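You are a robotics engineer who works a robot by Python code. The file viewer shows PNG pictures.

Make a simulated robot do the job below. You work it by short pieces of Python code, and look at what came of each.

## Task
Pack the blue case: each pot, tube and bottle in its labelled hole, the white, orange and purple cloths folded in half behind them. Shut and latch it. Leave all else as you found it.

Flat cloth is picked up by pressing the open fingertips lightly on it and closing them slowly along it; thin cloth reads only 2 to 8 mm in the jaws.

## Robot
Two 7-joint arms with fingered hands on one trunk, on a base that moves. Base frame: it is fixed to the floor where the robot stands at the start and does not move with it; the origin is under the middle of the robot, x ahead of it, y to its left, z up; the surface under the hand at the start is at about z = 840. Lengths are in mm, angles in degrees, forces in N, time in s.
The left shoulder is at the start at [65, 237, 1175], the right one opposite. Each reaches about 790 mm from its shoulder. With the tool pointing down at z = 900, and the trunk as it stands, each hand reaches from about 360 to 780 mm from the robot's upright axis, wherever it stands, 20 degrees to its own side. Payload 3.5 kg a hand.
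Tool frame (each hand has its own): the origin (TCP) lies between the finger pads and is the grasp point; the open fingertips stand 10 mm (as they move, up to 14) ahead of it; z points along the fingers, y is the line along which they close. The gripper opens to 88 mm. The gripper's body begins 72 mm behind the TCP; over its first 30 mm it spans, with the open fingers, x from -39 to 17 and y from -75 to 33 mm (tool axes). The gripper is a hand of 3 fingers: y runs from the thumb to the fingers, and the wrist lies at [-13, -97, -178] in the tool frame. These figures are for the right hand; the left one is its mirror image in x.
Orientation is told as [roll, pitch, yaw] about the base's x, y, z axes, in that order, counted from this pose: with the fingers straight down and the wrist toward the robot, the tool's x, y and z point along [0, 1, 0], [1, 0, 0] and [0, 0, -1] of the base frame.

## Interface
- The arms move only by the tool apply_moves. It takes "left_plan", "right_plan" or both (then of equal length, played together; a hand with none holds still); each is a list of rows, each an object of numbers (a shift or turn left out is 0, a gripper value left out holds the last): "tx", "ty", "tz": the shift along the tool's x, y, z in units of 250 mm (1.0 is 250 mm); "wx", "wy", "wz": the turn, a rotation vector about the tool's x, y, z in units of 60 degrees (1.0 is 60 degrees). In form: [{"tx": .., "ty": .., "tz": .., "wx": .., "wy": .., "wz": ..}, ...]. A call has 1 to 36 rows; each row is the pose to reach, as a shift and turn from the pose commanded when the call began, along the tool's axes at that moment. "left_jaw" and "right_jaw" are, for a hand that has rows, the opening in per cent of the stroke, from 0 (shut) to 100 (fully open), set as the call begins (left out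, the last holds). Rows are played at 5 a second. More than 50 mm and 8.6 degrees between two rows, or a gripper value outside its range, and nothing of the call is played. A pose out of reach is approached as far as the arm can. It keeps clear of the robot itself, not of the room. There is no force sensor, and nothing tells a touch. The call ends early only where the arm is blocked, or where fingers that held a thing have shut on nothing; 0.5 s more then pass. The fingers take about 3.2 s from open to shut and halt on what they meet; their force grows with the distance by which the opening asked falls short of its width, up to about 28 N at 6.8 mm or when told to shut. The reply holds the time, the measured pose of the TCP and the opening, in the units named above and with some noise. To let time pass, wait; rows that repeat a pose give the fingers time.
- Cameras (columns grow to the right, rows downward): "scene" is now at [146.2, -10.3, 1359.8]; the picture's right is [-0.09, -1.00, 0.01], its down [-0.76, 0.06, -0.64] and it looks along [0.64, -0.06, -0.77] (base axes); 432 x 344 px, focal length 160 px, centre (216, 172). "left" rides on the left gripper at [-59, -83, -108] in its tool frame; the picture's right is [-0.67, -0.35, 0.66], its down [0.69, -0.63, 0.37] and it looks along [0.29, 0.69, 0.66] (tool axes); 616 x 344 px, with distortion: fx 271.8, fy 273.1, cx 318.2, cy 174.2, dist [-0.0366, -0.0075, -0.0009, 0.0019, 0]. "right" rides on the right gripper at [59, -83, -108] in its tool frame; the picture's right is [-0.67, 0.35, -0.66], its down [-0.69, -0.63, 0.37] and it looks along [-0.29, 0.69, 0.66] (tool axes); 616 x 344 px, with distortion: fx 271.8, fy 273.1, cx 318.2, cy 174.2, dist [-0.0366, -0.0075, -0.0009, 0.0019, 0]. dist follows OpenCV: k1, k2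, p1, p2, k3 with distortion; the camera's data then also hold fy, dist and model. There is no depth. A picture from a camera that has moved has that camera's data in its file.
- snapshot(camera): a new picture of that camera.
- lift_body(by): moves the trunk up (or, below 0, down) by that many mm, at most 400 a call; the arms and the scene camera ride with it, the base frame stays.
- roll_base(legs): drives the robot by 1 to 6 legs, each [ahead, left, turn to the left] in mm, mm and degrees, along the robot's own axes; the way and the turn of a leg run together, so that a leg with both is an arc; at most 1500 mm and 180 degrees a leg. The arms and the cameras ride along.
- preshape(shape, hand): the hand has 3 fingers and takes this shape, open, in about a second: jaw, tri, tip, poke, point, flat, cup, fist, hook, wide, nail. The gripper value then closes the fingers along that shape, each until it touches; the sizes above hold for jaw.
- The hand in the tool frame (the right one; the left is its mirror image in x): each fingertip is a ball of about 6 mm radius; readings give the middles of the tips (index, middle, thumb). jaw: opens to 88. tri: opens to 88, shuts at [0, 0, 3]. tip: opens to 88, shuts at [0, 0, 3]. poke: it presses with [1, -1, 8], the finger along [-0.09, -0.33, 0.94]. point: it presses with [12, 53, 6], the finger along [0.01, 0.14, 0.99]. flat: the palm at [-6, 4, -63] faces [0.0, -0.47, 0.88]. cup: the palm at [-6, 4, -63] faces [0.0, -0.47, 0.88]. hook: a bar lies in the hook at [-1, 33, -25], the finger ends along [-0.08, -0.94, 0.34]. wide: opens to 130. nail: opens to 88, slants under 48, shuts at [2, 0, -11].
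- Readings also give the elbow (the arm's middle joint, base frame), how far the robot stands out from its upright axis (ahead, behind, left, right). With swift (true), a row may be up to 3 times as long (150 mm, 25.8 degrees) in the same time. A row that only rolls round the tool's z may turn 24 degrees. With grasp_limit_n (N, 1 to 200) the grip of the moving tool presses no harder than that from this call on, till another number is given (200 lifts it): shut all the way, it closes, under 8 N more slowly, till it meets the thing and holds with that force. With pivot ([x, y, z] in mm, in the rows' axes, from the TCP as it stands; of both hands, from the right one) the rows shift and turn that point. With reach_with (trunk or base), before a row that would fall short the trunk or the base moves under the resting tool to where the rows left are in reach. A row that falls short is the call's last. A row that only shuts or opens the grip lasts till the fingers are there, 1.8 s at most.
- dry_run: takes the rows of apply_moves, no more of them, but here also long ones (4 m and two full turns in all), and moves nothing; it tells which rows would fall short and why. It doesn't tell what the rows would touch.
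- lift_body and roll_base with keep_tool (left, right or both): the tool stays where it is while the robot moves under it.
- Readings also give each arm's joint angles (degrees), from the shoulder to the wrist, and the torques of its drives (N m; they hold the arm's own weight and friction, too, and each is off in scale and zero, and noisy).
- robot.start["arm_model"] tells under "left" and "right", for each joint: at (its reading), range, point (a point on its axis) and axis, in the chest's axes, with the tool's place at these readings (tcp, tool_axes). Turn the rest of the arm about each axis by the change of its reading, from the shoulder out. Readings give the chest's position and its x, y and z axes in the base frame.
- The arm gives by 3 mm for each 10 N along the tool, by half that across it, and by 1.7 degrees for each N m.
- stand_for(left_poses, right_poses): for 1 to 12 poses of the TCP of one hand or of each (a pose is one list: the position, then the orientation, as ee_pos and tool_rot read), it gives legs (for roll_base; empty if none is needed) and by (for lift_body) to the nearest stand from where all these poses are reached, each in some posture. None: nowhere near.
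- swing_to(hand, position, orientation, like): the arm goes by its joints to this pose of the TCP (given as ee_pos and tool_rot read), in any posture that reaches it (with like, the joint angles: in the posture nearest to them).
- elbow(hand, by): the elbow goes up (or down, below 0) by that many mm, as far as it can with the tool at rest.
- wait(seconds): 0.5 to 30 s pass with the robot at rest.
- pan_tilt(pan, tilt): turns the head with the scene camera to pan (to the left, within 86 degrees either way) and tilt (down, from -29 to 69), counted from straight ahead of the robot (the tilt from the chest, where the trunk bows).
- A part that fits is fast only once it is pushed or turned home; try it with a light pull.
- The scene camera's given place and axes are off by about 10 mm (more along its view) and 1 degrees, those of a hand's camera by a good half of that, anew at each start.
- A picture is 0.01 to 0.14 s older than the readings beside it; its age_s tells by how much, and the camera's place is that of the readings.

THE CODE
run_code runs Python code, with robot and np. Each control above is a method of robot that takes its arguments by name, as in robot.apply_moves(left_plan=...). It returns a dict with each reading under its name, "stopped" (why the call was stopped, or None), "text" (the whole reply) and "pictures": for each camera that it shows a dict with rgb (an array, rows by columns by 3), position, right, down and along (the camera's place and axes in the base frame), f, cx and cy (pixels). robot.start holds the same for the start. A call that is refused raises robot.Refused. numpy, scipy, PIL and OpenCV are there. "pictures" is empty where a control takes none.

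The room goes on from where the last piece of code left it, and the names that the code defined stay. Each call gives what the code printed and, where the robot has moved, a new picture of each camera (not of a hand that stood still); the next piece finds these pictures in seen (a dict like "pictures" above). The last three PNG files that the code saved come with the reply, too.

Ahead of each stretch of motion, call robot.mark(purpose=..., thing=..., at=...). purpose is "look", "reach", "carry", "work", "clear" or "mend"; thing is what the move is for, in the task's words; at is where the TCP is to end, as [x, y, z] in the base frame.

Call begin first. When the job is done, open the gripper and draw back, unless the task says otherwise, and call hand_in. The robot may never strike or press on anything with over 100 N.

Request:
begin()

```text
The code runs in /workdir/runs/start0.
time_s: 0.0
left_ee_pos: [556.3, 70.9, 1101.4]
left_tool_rot: [0.2, 0.2, 0.1]
left_grip_width: 87.6
left_shape: jaw
left_fingertips: [[-4.6, 49.8, 1.9], [8.9, 49.9, 3.3], [-0.1, -49.9, 0.7]]
left_joint angles: [69.4, -13.8, 11.1, 96.8, 45.7, -157.9, 72.1]
left_joint torques: [12.99, 0.84, -0.44, 2.26, 0.0, 0.02, 0.07]
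left_elbow: [305.0, 112.0, 1039.0]
right_ee_pos: [439.7, -309.8, 1059.4]
right_tool_rot: [0.1, 0.1, 0.0]
right_grip_width: 87.6
right_shape: jaw
right_fingertips: [[4.9, 48.8, 2.4], [-8.7, 49.7, 2.7], [0.0, -49.8, 0.9]]
right_joint angles: [35.1, 76.1, -5.1, 129.5, 101.7, -109.9, 84.1]
right_joint torques: [7.5, 7.82, 5.22, -0.32, -0.22, 0.13, 0.07]
right_elbow: [167.0, -518.0, 1122.0]
trunk travel left (down, up): [-245.0, 210.0]
robot x, y, heading: [-1.4, -0.5, 0.1]
stands out: [620.0, 230.0, 320.0, 590.0]
chest position: [8.8, -1.8, 1168.4]
chest axes: [[0.9927, 0.0002, -0.1202], [0.0, 1.0, 0.0016], [0.1202, -0.0016, 0.9927]]
head pan, tilt: [-5.0, 43.1]
at 0 s; pictures: scene, right, left
```

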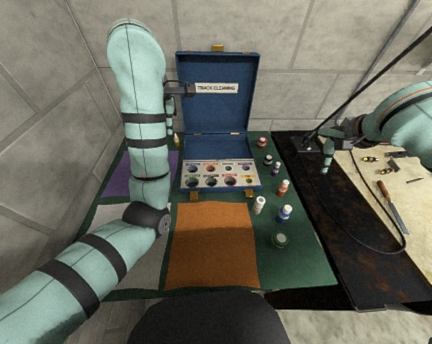

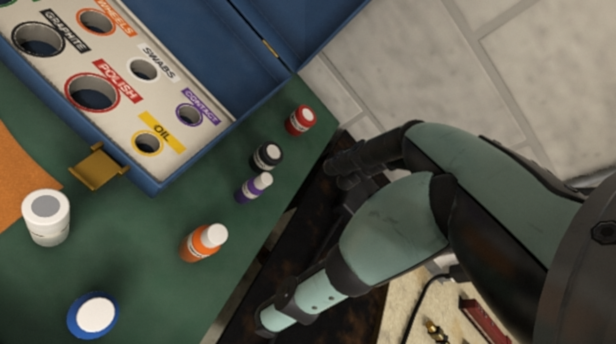

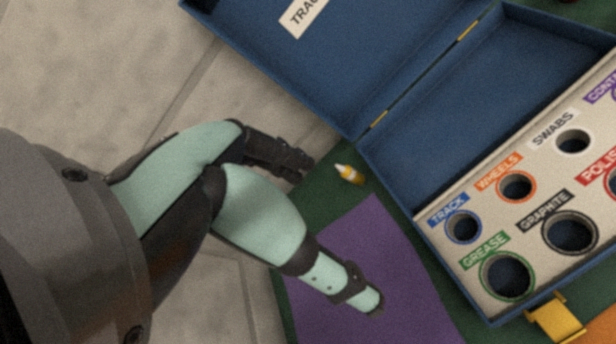

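```python
import numpy as np, cv2, json, os
from PIL import Image
s=robot.start
print(s.keys())
for k,v in s.items():
    if k not in('pictures','text'): print(k, v)
for c,p in s['pictures'].items():
    print(c,{k:v for k,v in p.items() if k!='rgb'})
print([m for m in dir(robot) if not m.startswith('_')])
def up(img,f=3,name='a.png',box=None):
    if box is not None:
        x0,y0,x1,y1=box; img=img[y0:y1,x0:x1]
    Image.fromarray(cv2.resize(np.ascontiguousarray(img),None,fx=f,fy=f,interpolation=cv2.INTER_CUBIC)).save(name)
up(s['pictures']['scene']['rgb'],4,'a.png')
up(s['pictures']['right']['rgb'],3,'b.png')
up(s['pictures']['left']['rgb'],3,'c.png')
```

```text
dict_keys(['stopped', 'text', 'time_s', 'left_ee_pos', 'left_tool_rot', 'left_grip_width', 'left_shape', 'left_fingertips', 'left_joint angles', 'left_joint torques', 'left_elbow', 'right_ee_pos', 'right_tool_rot', 'right_grip_width', 'right_shape', 'right_fingertips', 'right_joint angles', 'right_joint torques', 'right_elbow', 'trunk travel left (down, up)', 'robot x, y, heading', 'stands out', 'chest position', 'chest axes', 'head pan, tilt', 'pictures', 'arm_model'])
stopped None
time_s 0.0
left_ee_pos [556.3, 70.9, 1101.4]
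left_tool_rot [0.2, 0.2, 0.1]
left_grip_width 87.6
left_shape jaw
left_fingertips [[-4.6, 49.8, 1.9], [8.9, 49.9, 3.3], [-0.1, -49.9, 0.7]]
left_joint angles [69.4, -13.8, 11.1, 96.8, 45.7, -157.9, 72.1]
left_joint torques [12.99, 0.84, -0.44, 2.26, 0.0, 0.02, 0.07]
left_elbow [305.0, 112.0, 1039.0]
right_ee_pos [439.7, -309.8, 1059.4]
right_tool_rot [0.1, 0.1, 0.0]
right_grip_width 87.6
right_shape jaw
right_fingertips [[4.9, 48.8, 2.4], [-8.7, 49.7, 2.7], [0.0, -49.8, 0.9]]
right_joint angles [35.1, 76.1, -5.1, 129.5, 101.7, -109.9, 84.1]
right_joint torques [7.5, 7.82, 5.22, -0.32, -0.22, 0.13, 0.07]
right_elbow [167.0, -518.0, 1122.0]
trunk travel left (down, up) [-245.0, 210.0]
robot x, y, heading [-1.4, -0.5, 0.1]
stands out [620.0, 230.0, 320.0, 590.0]
chest position [8.8, -1.8, 1168.4]
chest axes [[0.9927, 0.0002, -0.1202], [0.0, 1.0, 0.0016], [0.1202, -0.0016, 0.9927]]
head pan, tilt [-5.0, 43.1]
arm_model {'left': {'at': [69.41, -13.79, 11.11, 96.82, 45.66, -157.86, 72.11], 'range': [[-66.0, 170.0], [-23.0, 147.0], [-147.0, 147.0], [2.0, 144.0], [-164.0, 164.0], [-164.0, 164.0], [-172.0, 172.0]], 'point': [[36.5, 174.8, 0.6], [55.1, 238.4, 12.9], [127.8, 202.0, -26.6], [309.8, 114.0, -92.9], [365.1, 97.2, -16.3], [430.5, 86.8, 166.4], [468.7, 86.9, 126.8]], 'axis': [[0.0007, -0.9558, -0.294], [0.349, -0.2753, 0.8958], [-0.8038, 0.4035, 0.4371], [-0.4055, -0.9093, 0.0937], [-0.3367, 0.0533, -0.9401], [-0.9402, -0.268, -0.2105], [-0.6931, -0.0012, 0.7209]], 'slides': [False, False, False, False, False, False, False], 'tcp': [548.0, 74.3, 1.5], 'tool_axes': [[-0.002, 1.0, -0.0002], [0.9928, 0.002, 0.1197], [0.1197, 0.0, -0.9928]]}, 'right': {'at': [35.09, 76.1, -5.09, 129.5, 101.7, -109.91, 84.06], 'range': [[-66.0, 170.0], [-23.0, 147.0], [-147.0, 147.0], [2.0, 144.0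], [-164.0, 164.0], [-164.0, 164.0], [-172.0, 172.0]], 'point': [[36.5, -171.2, 1.2], [47.9, -237.5, 4.8], [74.7, -322.7, -8.6], [162.1, -515.9, -26.1], [227.7, -464.7, 21.6], [319.6, -318.8, 111.4], [357.8, -318.9, 71.8]], 'axis': [[-0.001, -0.9549, 0.297], [-0.8167, -0.1706, -0.5513], [0.2971, -0.9433, -0.1482], [-0.4204, -0.2686, 0.8667], [0.4726, 0.7506, 0.4618], [0.967, -0.0893, 0.2387], [0.6947, -0.0017, -0.7193]], 'slides': [False, False, False, False, False, False, False], 'tcp': [437.4, -306.5, -53.4], 'tool_axes': [[0.0002, 1.0, -0.0022], [0.9926, 0.0001, 0.1219], [0.1219, -0.0022, -0.9925]]}}
scene {'position': array([ 146.2,  -10.3, 1359.8]), 'right': array([-0.0861, -0.9962,  0.0089]), 'down': array([-0.7641,  0.0603, -0.6423]), 'along': array([ 0.6394, -0.0621, -0.7664]), 'f': 160.0, 'cx': 216.0, 'cy': 172.0, 'age_s': 0.031}
right {'position': array([ 357.2, -251.3, 1167.7]), 'right': array([ 0.3496, -0.6698,  0.655 ]), 'down': array([-0.6288, -0.6862, -0.366 ]), 'along': array([ 0.6946, -0.2839, -0.661 ]), 'f': 271.8, 'cx': 318.2, 'cy': 174.2, 'fy': 273.1, 'dist': array([-0.0366, -0.0075, -0.0009,  0.0019,  0.    ]), 'model': 'radial', 'age_s': 0.041}
left {'position': array([ 473.9,   11.1, 1209.4]), 'right': array([-0.3482, -0.669 , -0.6566]), 'down': array([-0.6326,  0.6846, -0.3622]), 'along': array([ 0.6918,  0.2893, -0.6616]), 'f': 271.8, 'cx': 318.2, 'cy': 174.2, 'fy': 273.1, 'dist': array([-0.0366, -0.0075, -0.0009,  0.0019,  0.    ]), 'model': 'radial', 'age_s': 0.051}
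['Refused', 'start']
at 0 s; pictures: a.png, b.png, c.png
```

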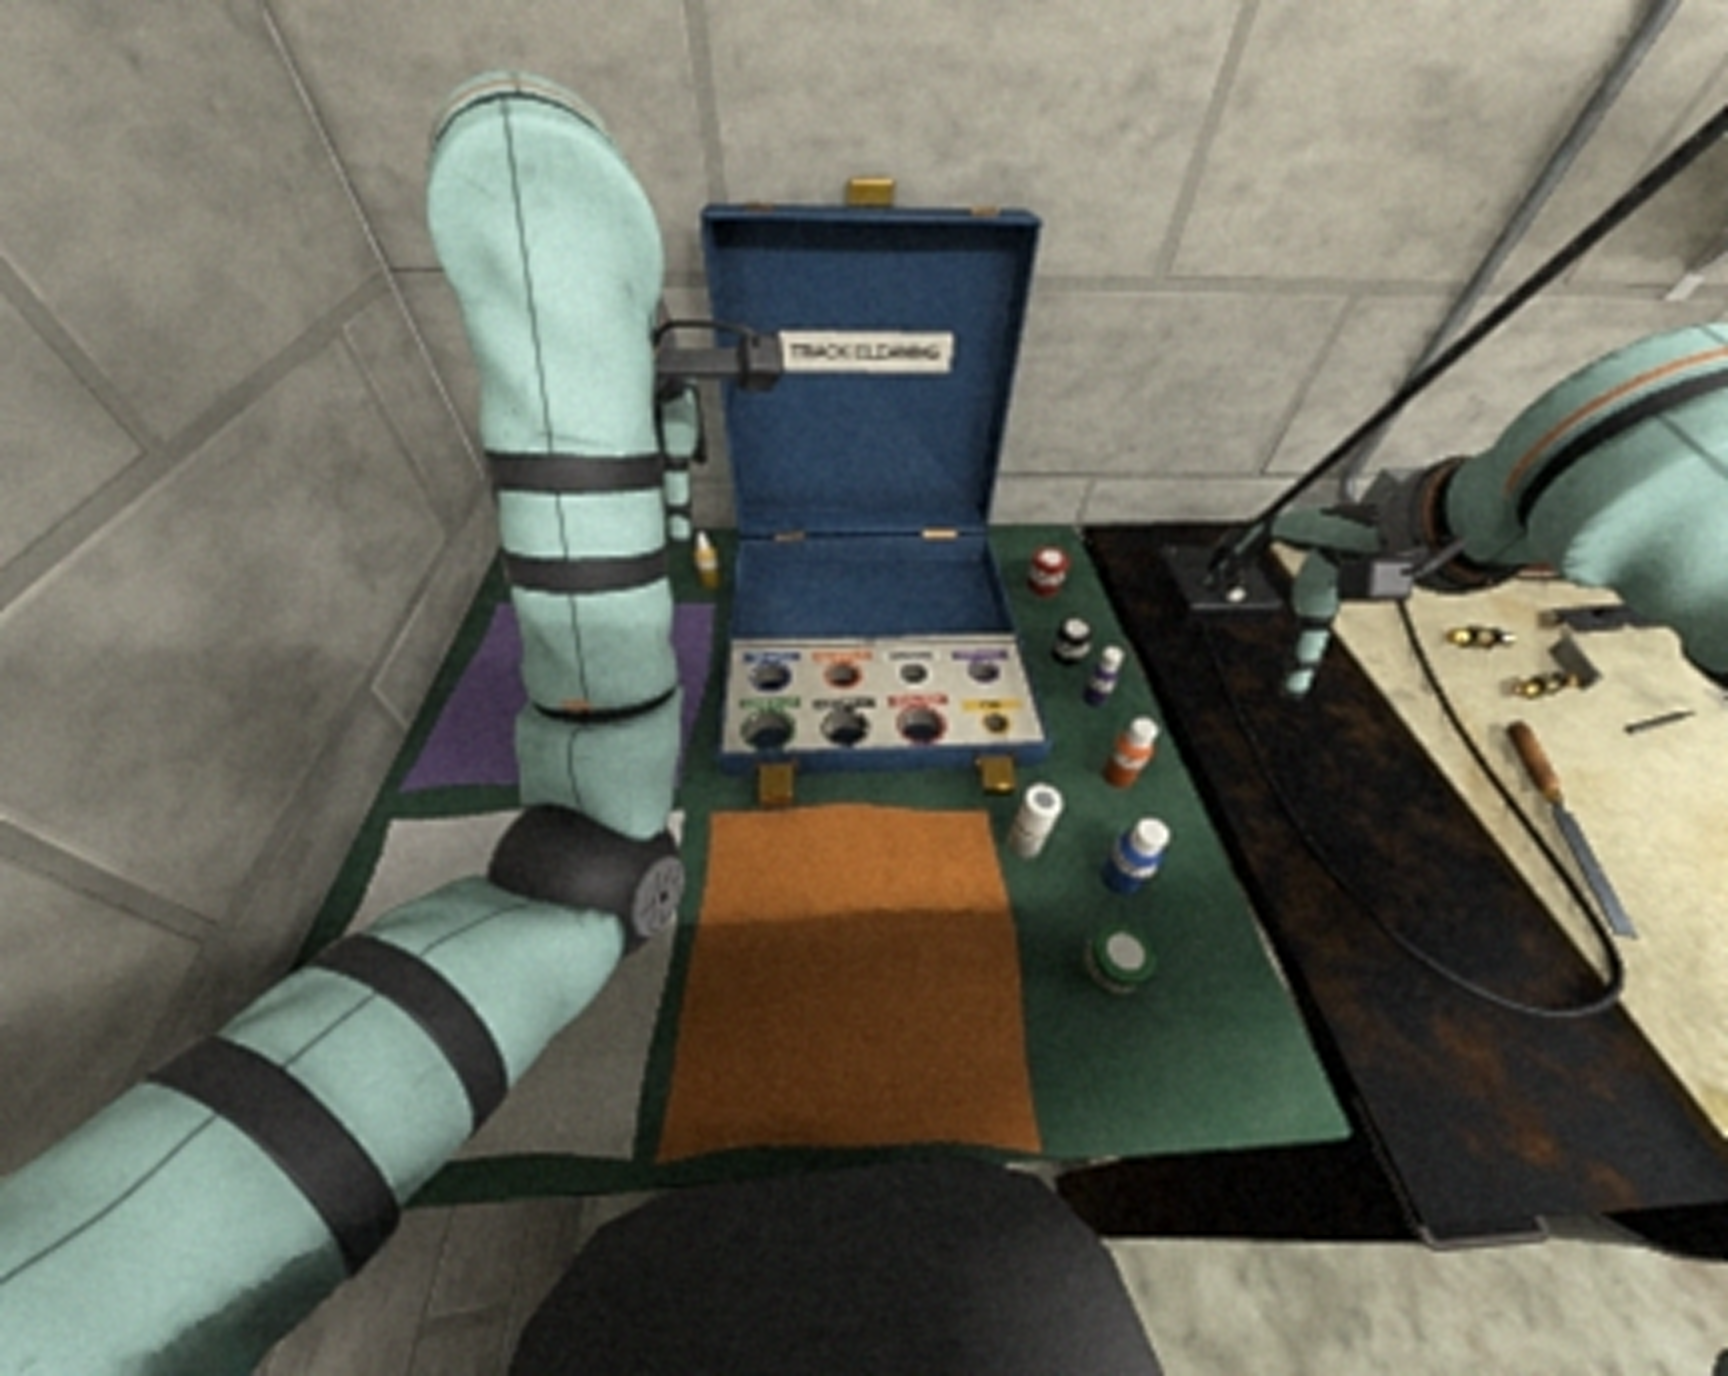

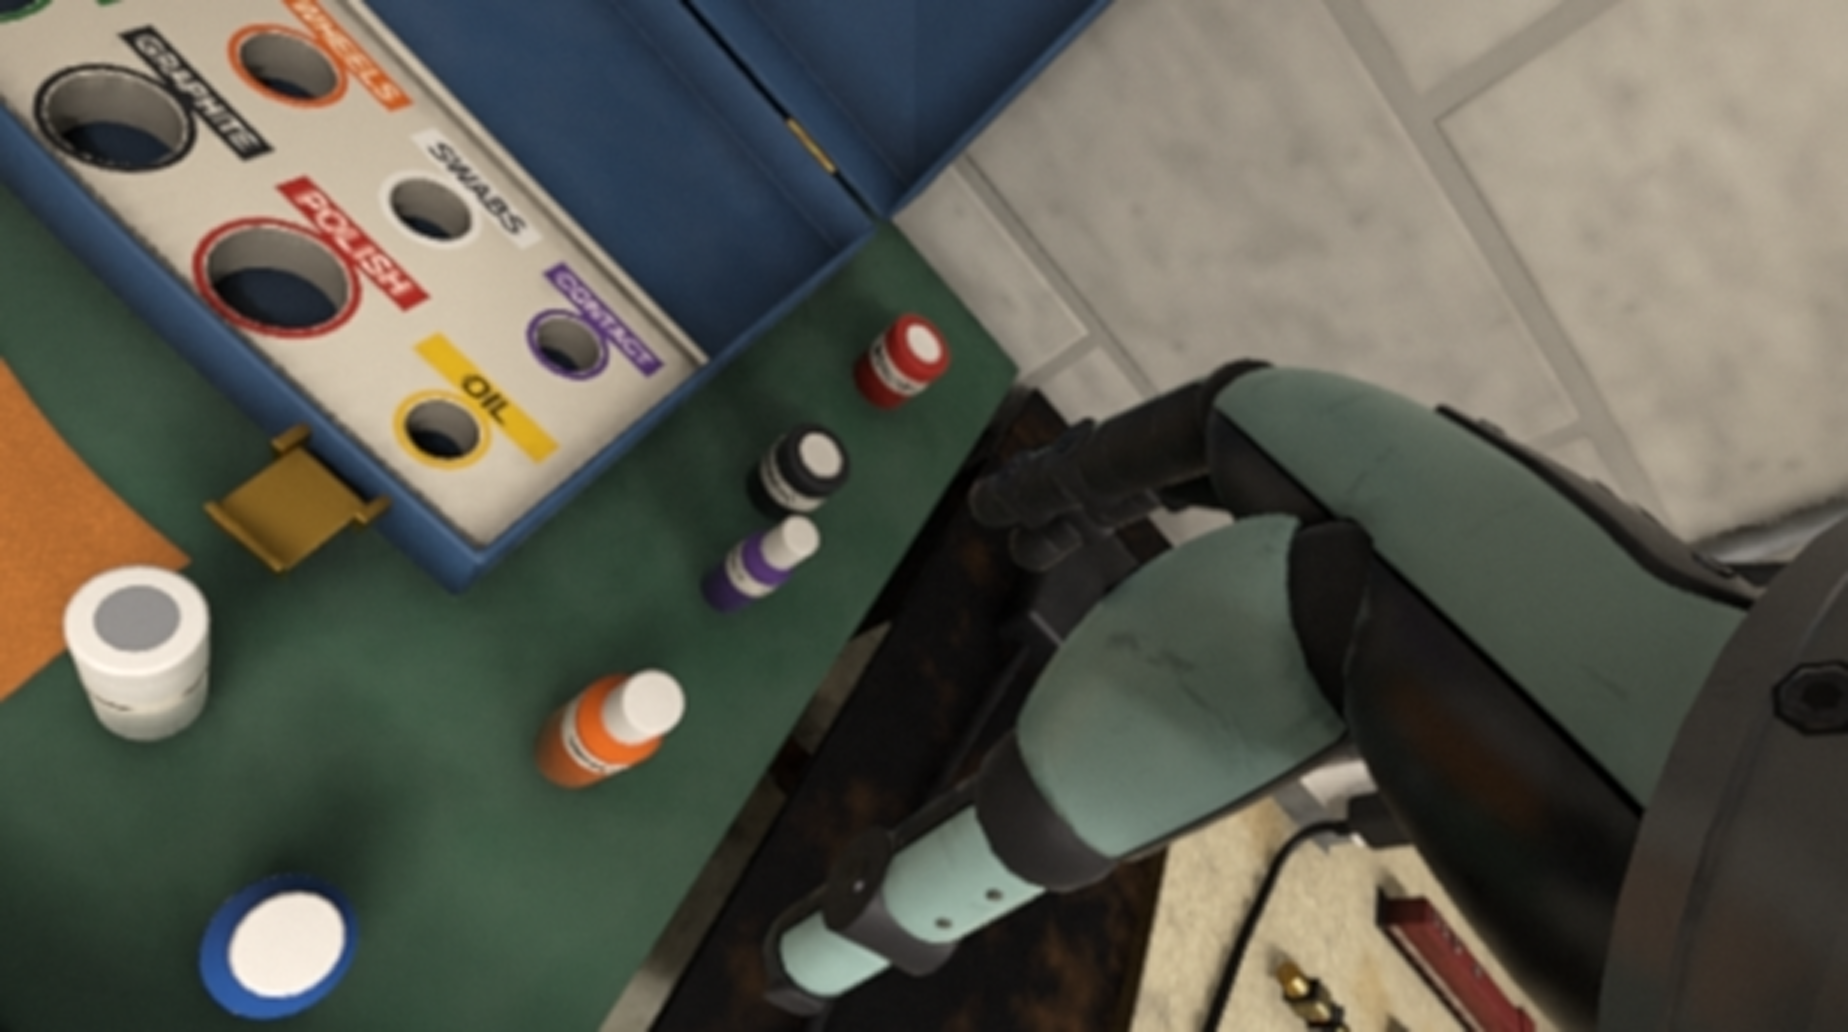

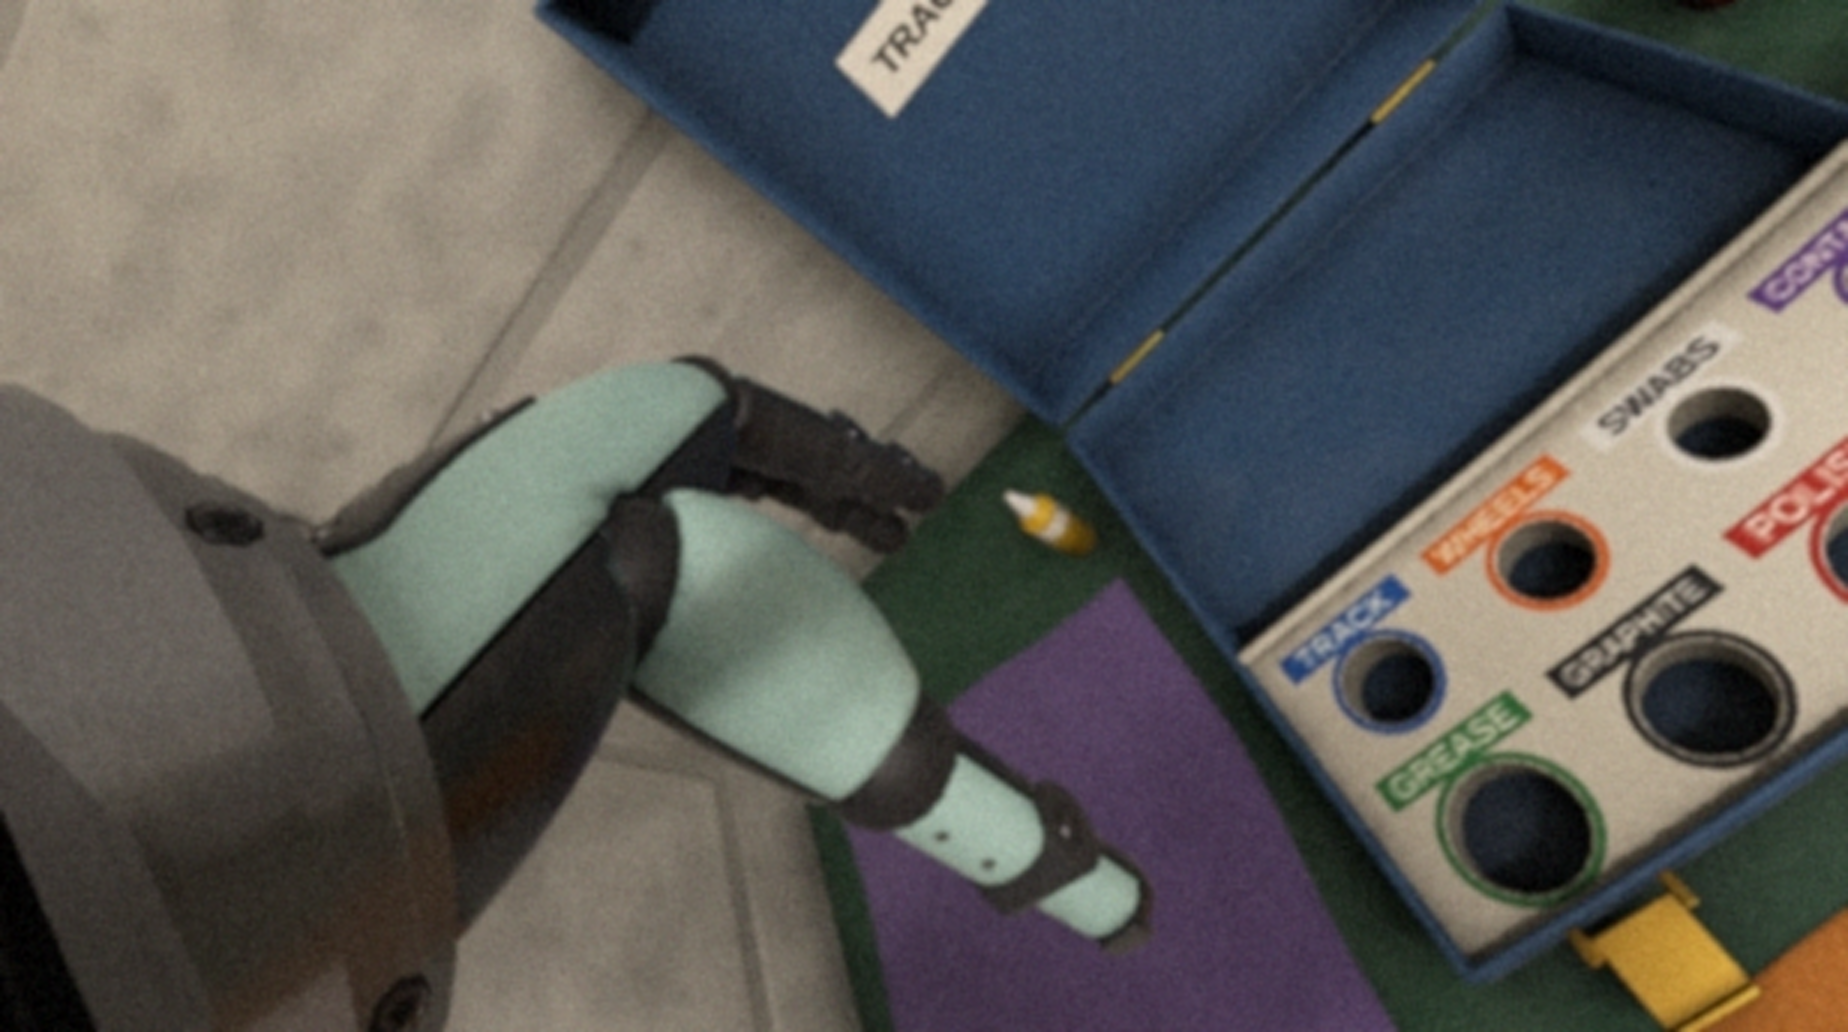

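```python
from scipy.spatial.transform import Rotation as Rot, Slerp
from scipy.optimize import least_squares
np.set_printoptions(precision=1,suppress=True,linewidth=160)
def camK(p): return np.array([[p['f'],0,p['cx']],[0,p.get('fy',p['f']),p['cy']],[0,0,1.]])
def camR(p): return np.array([p['right'],p['down'],p['along']],float).T
def camD(p): return np.array(p.get('dist',np.zeros(5)),float)
def ray(p,u,v):
    xy=cv2.undistortPoints(np.array([[[u,v]]],float),camK(p),camD(p))[0,0]
    d=camR(p)@np.array([xy[0],xy[1],1.]); return np.array(p['position'],float),d/np.linalg.norm(d)
def onz(p,u,v,z):
    o,d=ray(p,u,v); return o+d*(z-o[2])/d[2]
def proj(p,X):
    X=np.atleast_2d(np.array(X,float)); Xc=(X-p['position'])@camR(p)
    uv,_=cv2.projectPoints(Xc,np.zeros(3),np.zeros(3),camK(p),camD(p)); return uv[:,0,:]
def tri(*obs):
    A=np.zeros((3,3));b=np.zeros(3);rs=[]
    for p,u,v in obs:
        o,d=ray(p,u,v);M=np.eye(3)-np.outer(d,d);A+=M;b+=M@o;rs.append((o,M))
    X=np.linalg.solve(A,b); return X,[round(float(np.linalg.norm(M@(X-o))),1) for o,M in rs]
def snap(c,n=6):
    ps=[]
    for i in range(n):
        r=robot.snapshot(camera=c); ps.append(r['pictures'][c])
    p=dict(ps[-1]); p['rgb']=np.mean([q['rgb'].astype(float) for q in ps],0).round().astype(np.uint8)
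    for k in('position','right','down','along'): p[k]=np.mean([q[k] for q in ps],0)
    return p
S0=snap('scene',8);R0=snap('right',8);L0=snap('left',8)
r=robot.snapshot(camera='scene'); print(r.keys()); print(r['text'])
def grid(img,box,f,name,step=10,gain=1.0):
    x0,y0,x1,y1=box
    im=np.clip(img[y0:y1,x0:x1].astype(float)*gain,0,255).astype(np.uint8)
    im=cv2.resize(im,None,fx=f,fy=f,interpolation=cv2.INTER_CUBIC)
    H,W=im.shape[:2]
    for x in range((x0+step-1)//step*step,x1,step):
        X=int((x-x0+.5)*f); cv2.line(im,(X,0),(X,8),(255,255,0),1); cv2.putText(im,str(x),(X-12,20),0,0.4,(255,255,0),1)
        for y in range((y0+step-1)//step*step,y1,step):
            Y=int((y-y0+.5)*f); cv2.circle(im,(X,Y),1,(255,255,0),-1)
    for y in range((y0+step-1)//step*step,y1,step):
        Y=int((y-y0+.5)*f); cv2.line(im,(0,Y),(8,Y),(255,255,0),1); cv2.putText(im,str(y),(10,Y+4),0,0.4,(255,255,0),1)
    Image.fromarray(im).save(name)
grid(S0['rgb'],(160,115,310,260),9,'a.png')
grid(R0['rgb'],(0,0,340,344),4,'b.png',20)
grid(L0['rgb'],(270,0,616,344),4,'c.png',20,1.4)
```

```text
dict_keys(['stopped', 'text', 'taken', 'pictures'])
taken
at 0 s; pictures: a.png, b.png, c.png
```

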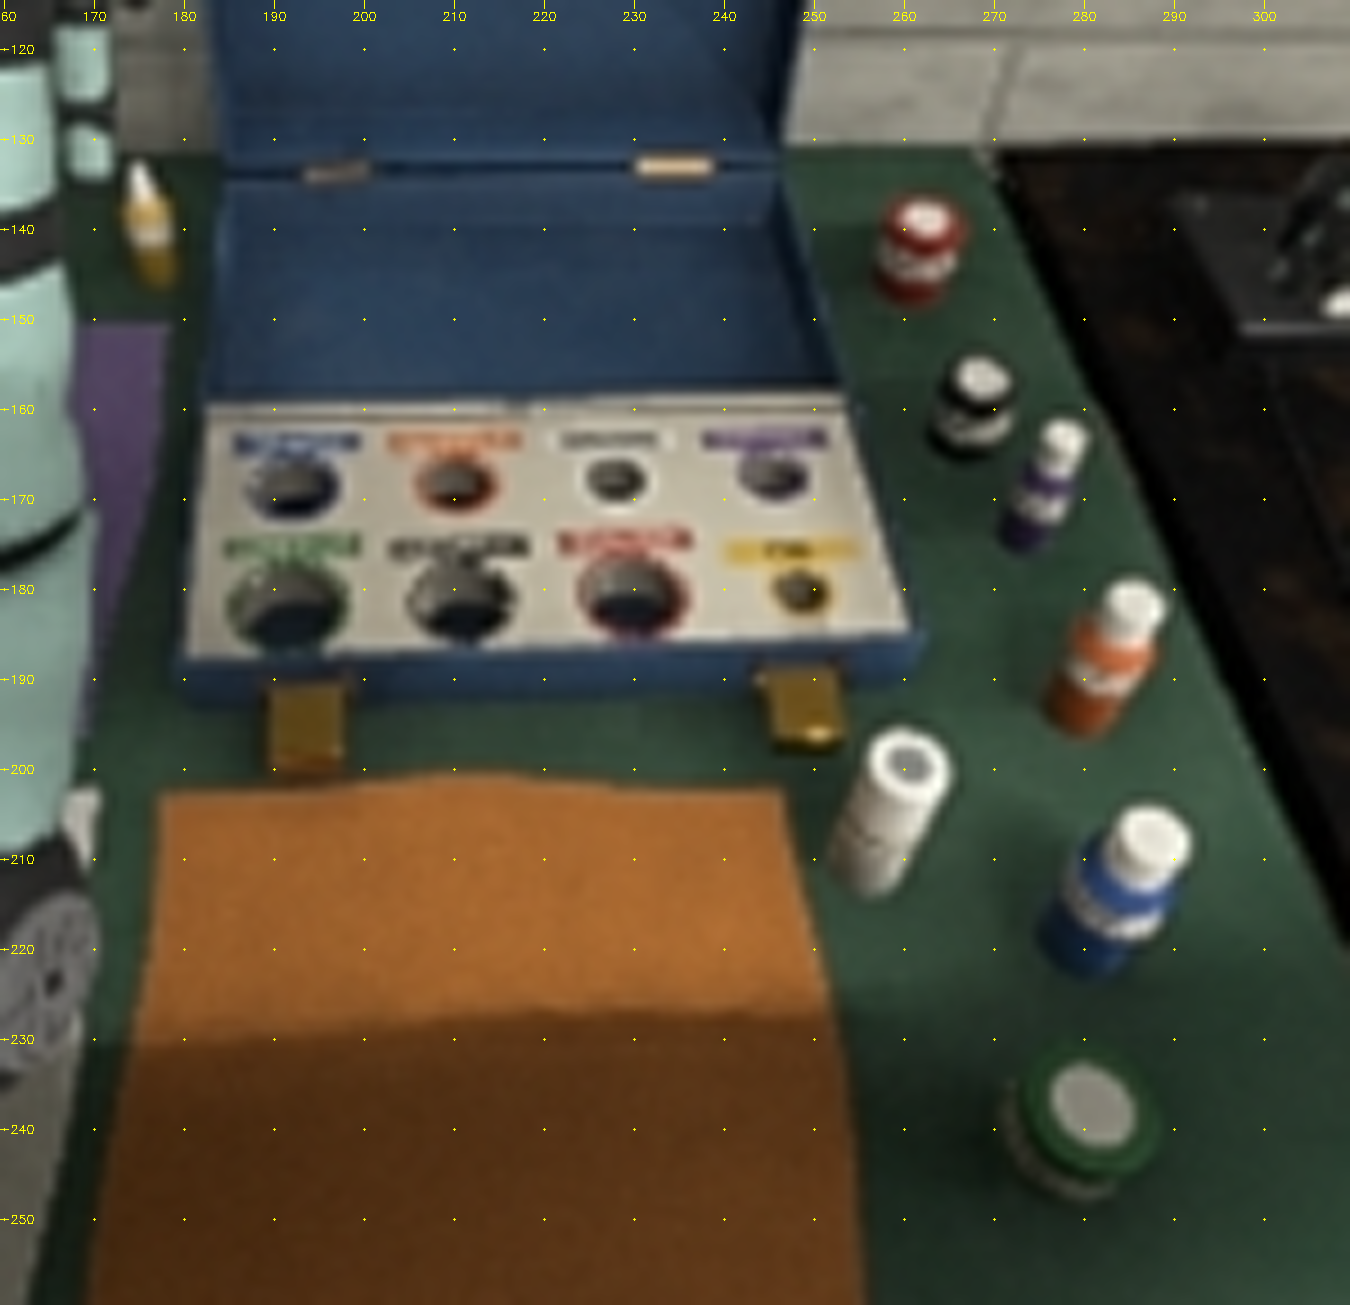

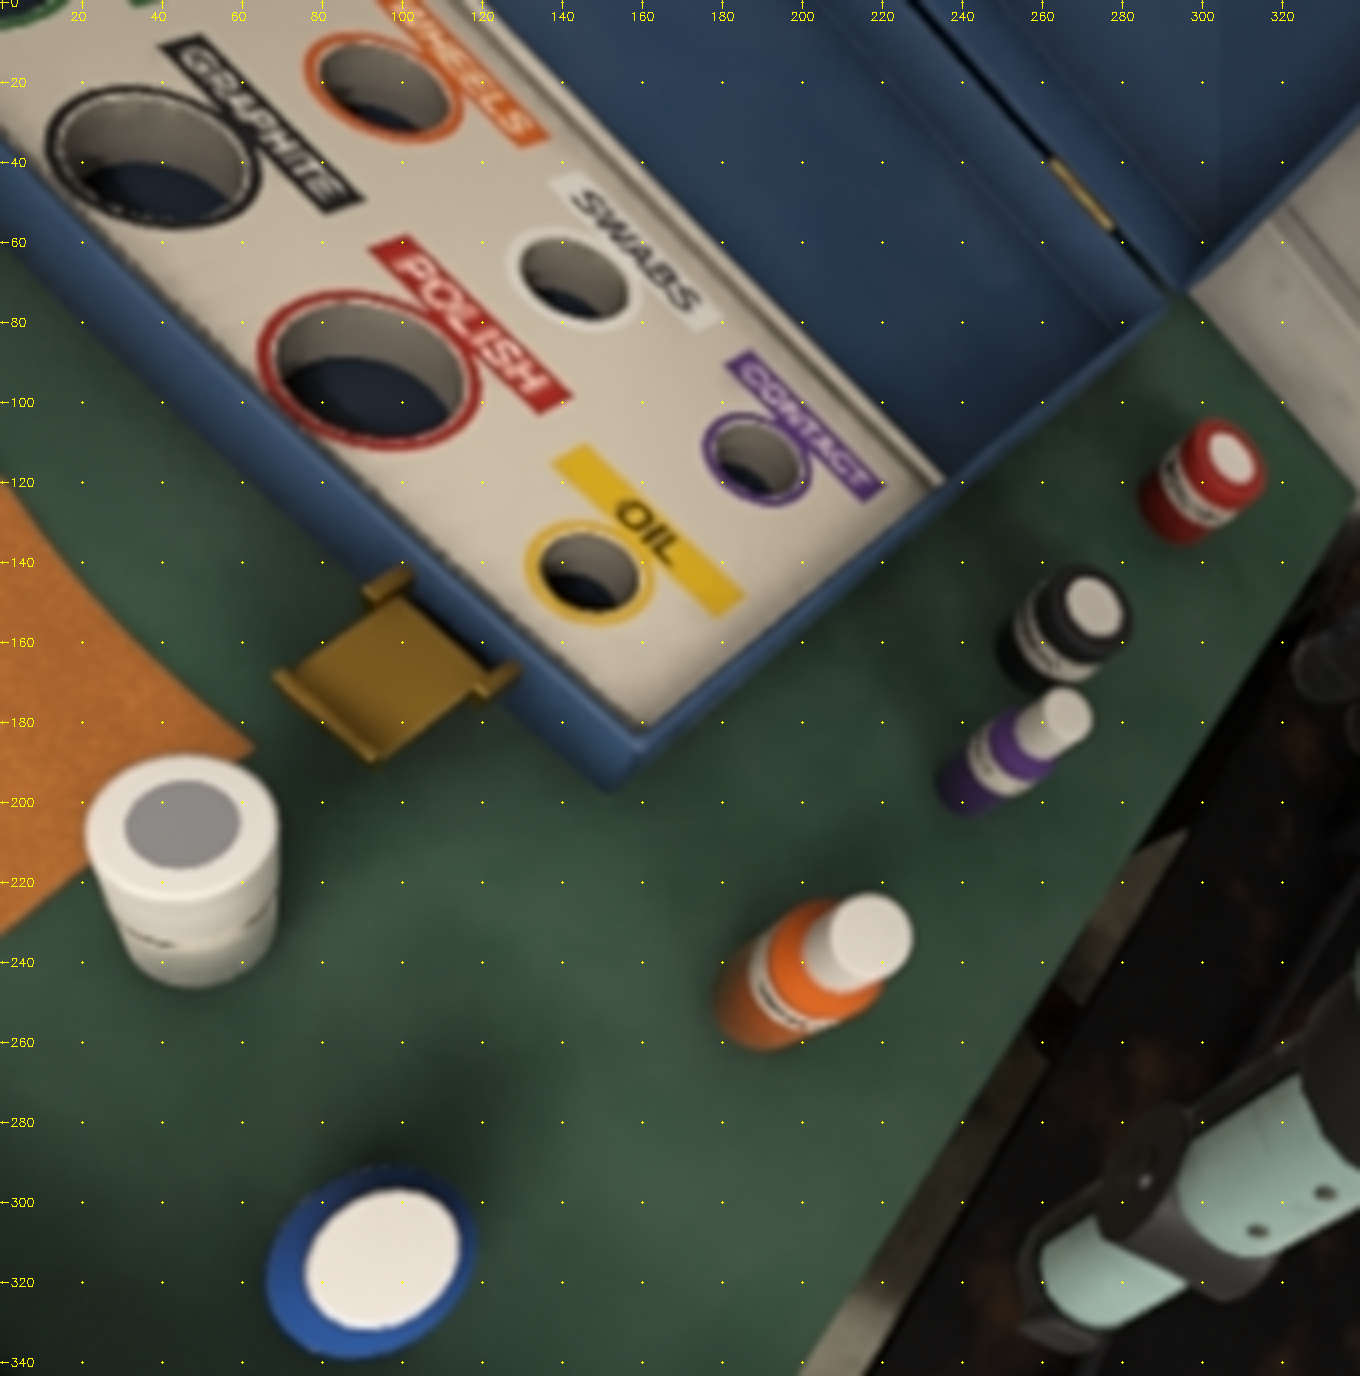

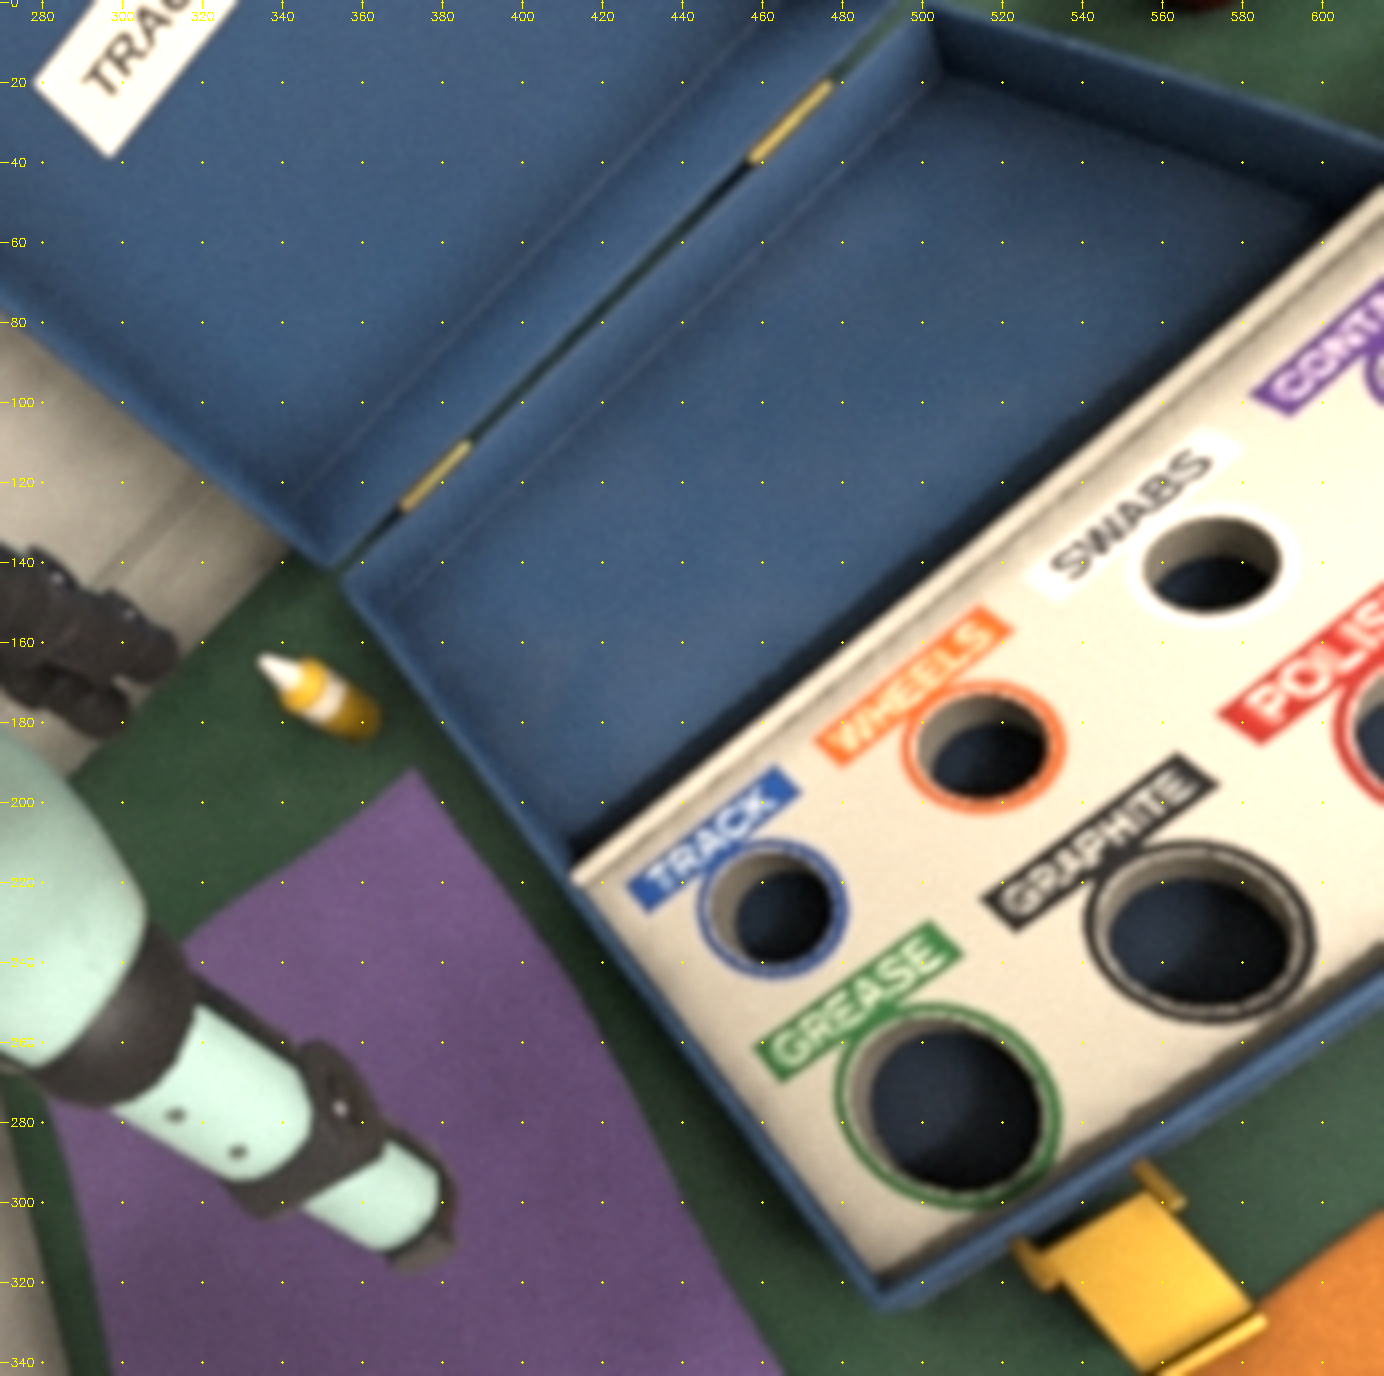

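```python
VIEWS={}; OBS=[]
def addview(name,cam,p): VIEWS[name]=(cam,p)
def addobs(view,d,box=(0,0),f=1,sig=0.6):
    for k,(X,Y) in d.items():
        u,v=(X/f+box[0]-.5,Y/f+box[1]-.5) if f!=1 else (X,Y)
        OBS[:]=[o for o in OBS if not(o[0]==view and o[1]==k)]
        OBS.append((view,k,u,v,sig))
addview('S0','scene',S0);addview('R0','right',R0);addview('L0','left',L0)
addobs('S0',dict(h_track=(293,487),h_wheels=(456,483),h_swabs=(615,480),h_contact=(773,477),h_grease=(289,604),h_graphite=(461,599),h_polish=(632,596),h_oil=(801,592),
 t_red=(926,218),t_black=(982,378),t_purple=(1064,437),t_orange=(1135,601),t_white=(909,765),t_blue=(1153,838),t_oil=(138,166),hingeR=(674,166),hingeL=(337,174),oFR=(783,790),pFR=(168,323)),(160,115),9,0.35)
addobs('S0',dict(cFR=(920,635),cFL=(180,660)),(160,115),9,1.0)
addobs('R0',dict(h_wheels=(384,88),h_graphite=(154,157),h_swabs=(574,278),h_polish=(369,370),h_contact=(757,459),h_oil=(589,572),t_red=(1232,457),t_black=(1094,606),t_purple=(1066,714),t_orange=(871,936),t_white=(183,824),t_blue=(383,1259),hingeR=(1082,194),oFR=(254,747),cFR=(640,745)),(0,0),4)
addobs('L0',dict(h_track=(773,908),h_wheels=(983,746),h_swabs=(1212,564),h_grease=(948,1107),h_graphite=(1199,932),hingeR=(790,122),hingeL=(436,476),t_oil=(264,661),pFR=(412,767),cFL=(885,1297)),(270,0),4)
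CORR={c:np.zeros(6) for c in('scene','left','right')}
def fix(p,cam,c=None):
    c=CORR[cam] if c is None else c
    R=camR(p); q=dict(p); q['position']=np.array(p['position'])+R@c[:3]
    R2=R@Rot.from_rotvec(np.radians(c[3:])).as_matrix(); q['right'],q['down'],q['along']=R2.T; return q
PTS={}; ZPRI={}
def ba(verbose=True,extra=None):
    cnt={}
    for o in OBS: cnt.setdefault(o[1],[]).append(o)
    names=[k for k,v in cnt.items() if len(v)>=2]
    for k in names:
        if k not in PTS: PTS[k]=tri(*[(fix(VIEWS[o[0]][1],VIEWS[o[0]][0]),o[2],o[3]) for o in cnt[k]])[0]
    cams=['scene','left','right']; vn=list(VIEWS)
    x0=np.concatenate([CORR[c] for c in cams]+[PTS[k] for k in names]+[np.zeros(6*len(vn))])
    pri={'scene':[6,6,10,.7,.7,.7],'left':[3.5,3.5,5,.45,.45,.45],'right':[3.5,3.5,5,.45,.45,.45]}
    idx={k:i for i,k in enumerate(names)}
    byv={v:[o for o in OBS if o[0]==v and o[1] in idx] for v in vn}
    n0=18+3*len(names)
    def res(x,det=False):
        C={c:x[6*i:6*i+6] for i,c in enumerate(cams)}; P=x[18:n0].reshape(-1,3); Vv=x[n0:].reshape(-1,6)
        r=[C[c]/pri[c] for c in cams]; D=[]
        r.append((Vv/np.array([.5,.5,.5,.1,.1,.1])).ravel())
        for j,v in enumerate(vn):
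            os_=byv[v]
            if not os_: continue
            cam,p=VIEWS[v]; q=fix(p,cam,C[cam]+Vv[j])
            e=proj(q,P[[idx[o[1]] for o in os_]])-np.array([[o[2],o[3]] for o in os_])
            r.append((e/np.array([[o[4]] for o in os_])).ravel()); D+= [(v,o[1],ee) for o,ee in zip(os_,e)]
        hz=[P[idx[k]][2] for k in names if k.startswith('h_')]
        r.append((np.array(hz)-np.mean(hz))/0.3)
        for k,(z,sg) in ZPRI.items():
            if k in idx: r.append([(P[idx[k]][2]-z)/sg])
        if extra: r.append(extra({k:P[i] for k,i in idx.items()},C))
        return D if det else np.concatenate(r)
    sol=least_squares(res,x0,loss='soft_l1',f_scale=2)
    for i,c in enumerate(cams): CORR[c]=sol.x[6*i:6*i+6]
    cov=np.linalg.pinv(sol.jac.T@sol.jac); sd=np.sqrt(np.diag(cov))
    for k,i in idx.items(): PTS[k]=sol.x[18+3*i:21+3*i]
    if verbose:
        for c in cams: print(c,np.round(CORR[c],2).tolist())
        for k,i in idx.items(): print(k,PTS[k],'sd',sd[18+3*i:21+3*i])
        D=res(sol.x,True); print('rms',np.sqrt(np.mean([e@e for _,_,e in D])),[(v,k,e.round(1).tolist()) for v,k,e in D if np.linalg.norm(e)>1.3])
ba()
```

```text
scene [1.66, -0.22, 10.06, 0.4, 0.76, -0.88]
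left [-1.55, 3.0, -3.41, 0.09, 0.04, 0.26]
right [1.65, 0.33, 3.93, -0.02, -0.08, 0.13]
h_track [594.8  34.2 857.2] sd [5.9 4.4 7.9]
h_wheels [593.3 -39.5 857.2] sd [5.8 3.5 7.9]
h_swabs [ 591.9 -112.9  857.1] sd [5.8 3.2 7.9]
h_contact [ 589.4 -187.2  857.2] sd [5.8 3.5 7.9]
h_grease [526.7  35.5 857.2] sd [4.8 4.3 7.8]
h_graphite [525.6 -37.8 857.2] sd [4.8 3.5 7.8]
h_polish [ 523.1 -111.3  857.2] sd [4.8 3.1 7.8]
h_oil [ 521.7 -185.4  857.2] sd [4.8 3.3 7.8]
t_red [ 761.5 -305.1  869. ] sd [12.3  5.7 10.3]
t_black [ 638.3 -299.4  867.6] sd [8.5 5.2 9.7]
t_purple [ 573.  -310.   893.2] sd [6.9 5.1 8.8]
t_orange [ 473.3 -301.8  903.7] sd [4.6 4.7 8. ]
t_white [ 405.1 -189.6  908.2] sd [3.6 3.2 6.8]
t_blue [ 369.5 -266.6  909.4] sd [3.6 3.9 7. ]
t_oil [781.8 113.  900.5] sd [14.8  6.9 12.9]
hingeR [ 817.9 -176.1  864.8] sd [10.6  4.   8.6]
hingeL [826.1  13.  860. ] sd [16.5  4.7 14.3]
oFR [ 441.4 -165.5  829.4] sd [4.  3.3 8.4]
pFR [747.5 107.1 823.6] sd [11.5  6.4 12.7]
cFR [ 490.7 -229.2  863.2] sd [ 5.5  3.7 10.8]
cFL [499.1  78.7 861.2] sd [ 4.6  5.  10.6]
rms 0.14810671733264358 []
at 0 s; pictures: none, as the robot has not moved
```

```python
def ortho(p,z,xr,yr,s,name=None,step=50,gain=1.0):
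    xs=np.arange(xr[1],xr[0],-1/s); ys=np.arange(yr[1],yr[0],-1/s)
    X,Y=np.meshgrid(xs,ys,indexing='ij'); P=np.stack([X,Y,np.full_like(X,z)],-1).reshape(-1,3)
    Xc=(P-p['position'])@camR(p); x=Xc[:,0]/Xc[:,2]; y=Xc[:,1]/Xc[:,2]; k1,k2,p1,p2,k3=camD(p); r2=x*x+y*y
    xd=x*(1+k1*r2+k2*r2*r2)+2*p1*x*y+p2*(r2+2*x*x); yd=y*(1+k1*r2+k2*r2*r2)+p1*(r2+2*y*y)+2*p2*x*y
    u=xd*p['f']+p['cx']; v=yd*p.get('fy',p['f'])+p['cy']; bad=(Xc[:,2]<=0)|((r2>2.6)&(k1!=0)); u[bad]=-99
    im=cv2.remap(p['rgb'],u.reshape(X.shape).astype(np.float32),v.reshape(X.shape).astype(np.float32),cv2.INTER_CUBIC)
    im=np.clip(im*float(gain),0,255).astype(np.uint8)
    if name:
        im=im.copy()
        for x in range(int(np.ceil(xr[0]/step)*step),int(xr[1]),step):
            r=int((xr[1]-x)*s); cv2.putText(im,str(x),(2,r+4),0,0.4,(255,255,0),1)
            for y in range(int(np.ceil(yr[0]/step)*step),int(yr[1]),step):
                c=int((yr[1]-y)*s); cv2.drawMarker(im,(c,r),(255,255,0),0,5)
        for y in range(int(np.ceil(yr[0]/step)*step),int(yr[1]),step):
            cv2.putText(im,str(y),(int((yr[1]-y)*s)-14,12),0,0.4,(255,255,0),1)
        Image.fromarray(im).save(name)
    return im
S=fix(S0,'scene')
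ortho(S,830,(100,1000),(-700,550),1.3,'a.png',gain=1.4)
# lid corners etc: intersect with side planes
for n,(u,v) in dict(lidTL=(176,52),lidTR=(259.5,53),tab=(217.5,47)).items():
    o,d=ray(S,u,v); print(n,[ (o+d*(z-o[2])/d[2]).round(0) for z in (1150,1170,1190)])
```

```text
lidTL [array([1034.,   87., 1150.]), array([ 947.,   77., 1170.]), array([ 860.,   68., 1190.])]
lidTR [array([1034., -295., 1150.]), array([ 947., -267., 1170.]), array([ 860., -239., 1190.])]
tab [array([1132., -107., 1150.]), array([1035.,  -98., 1170.]), array([ 938.,  -89., 1190.])]
at 0 s; pictures: a.png
```

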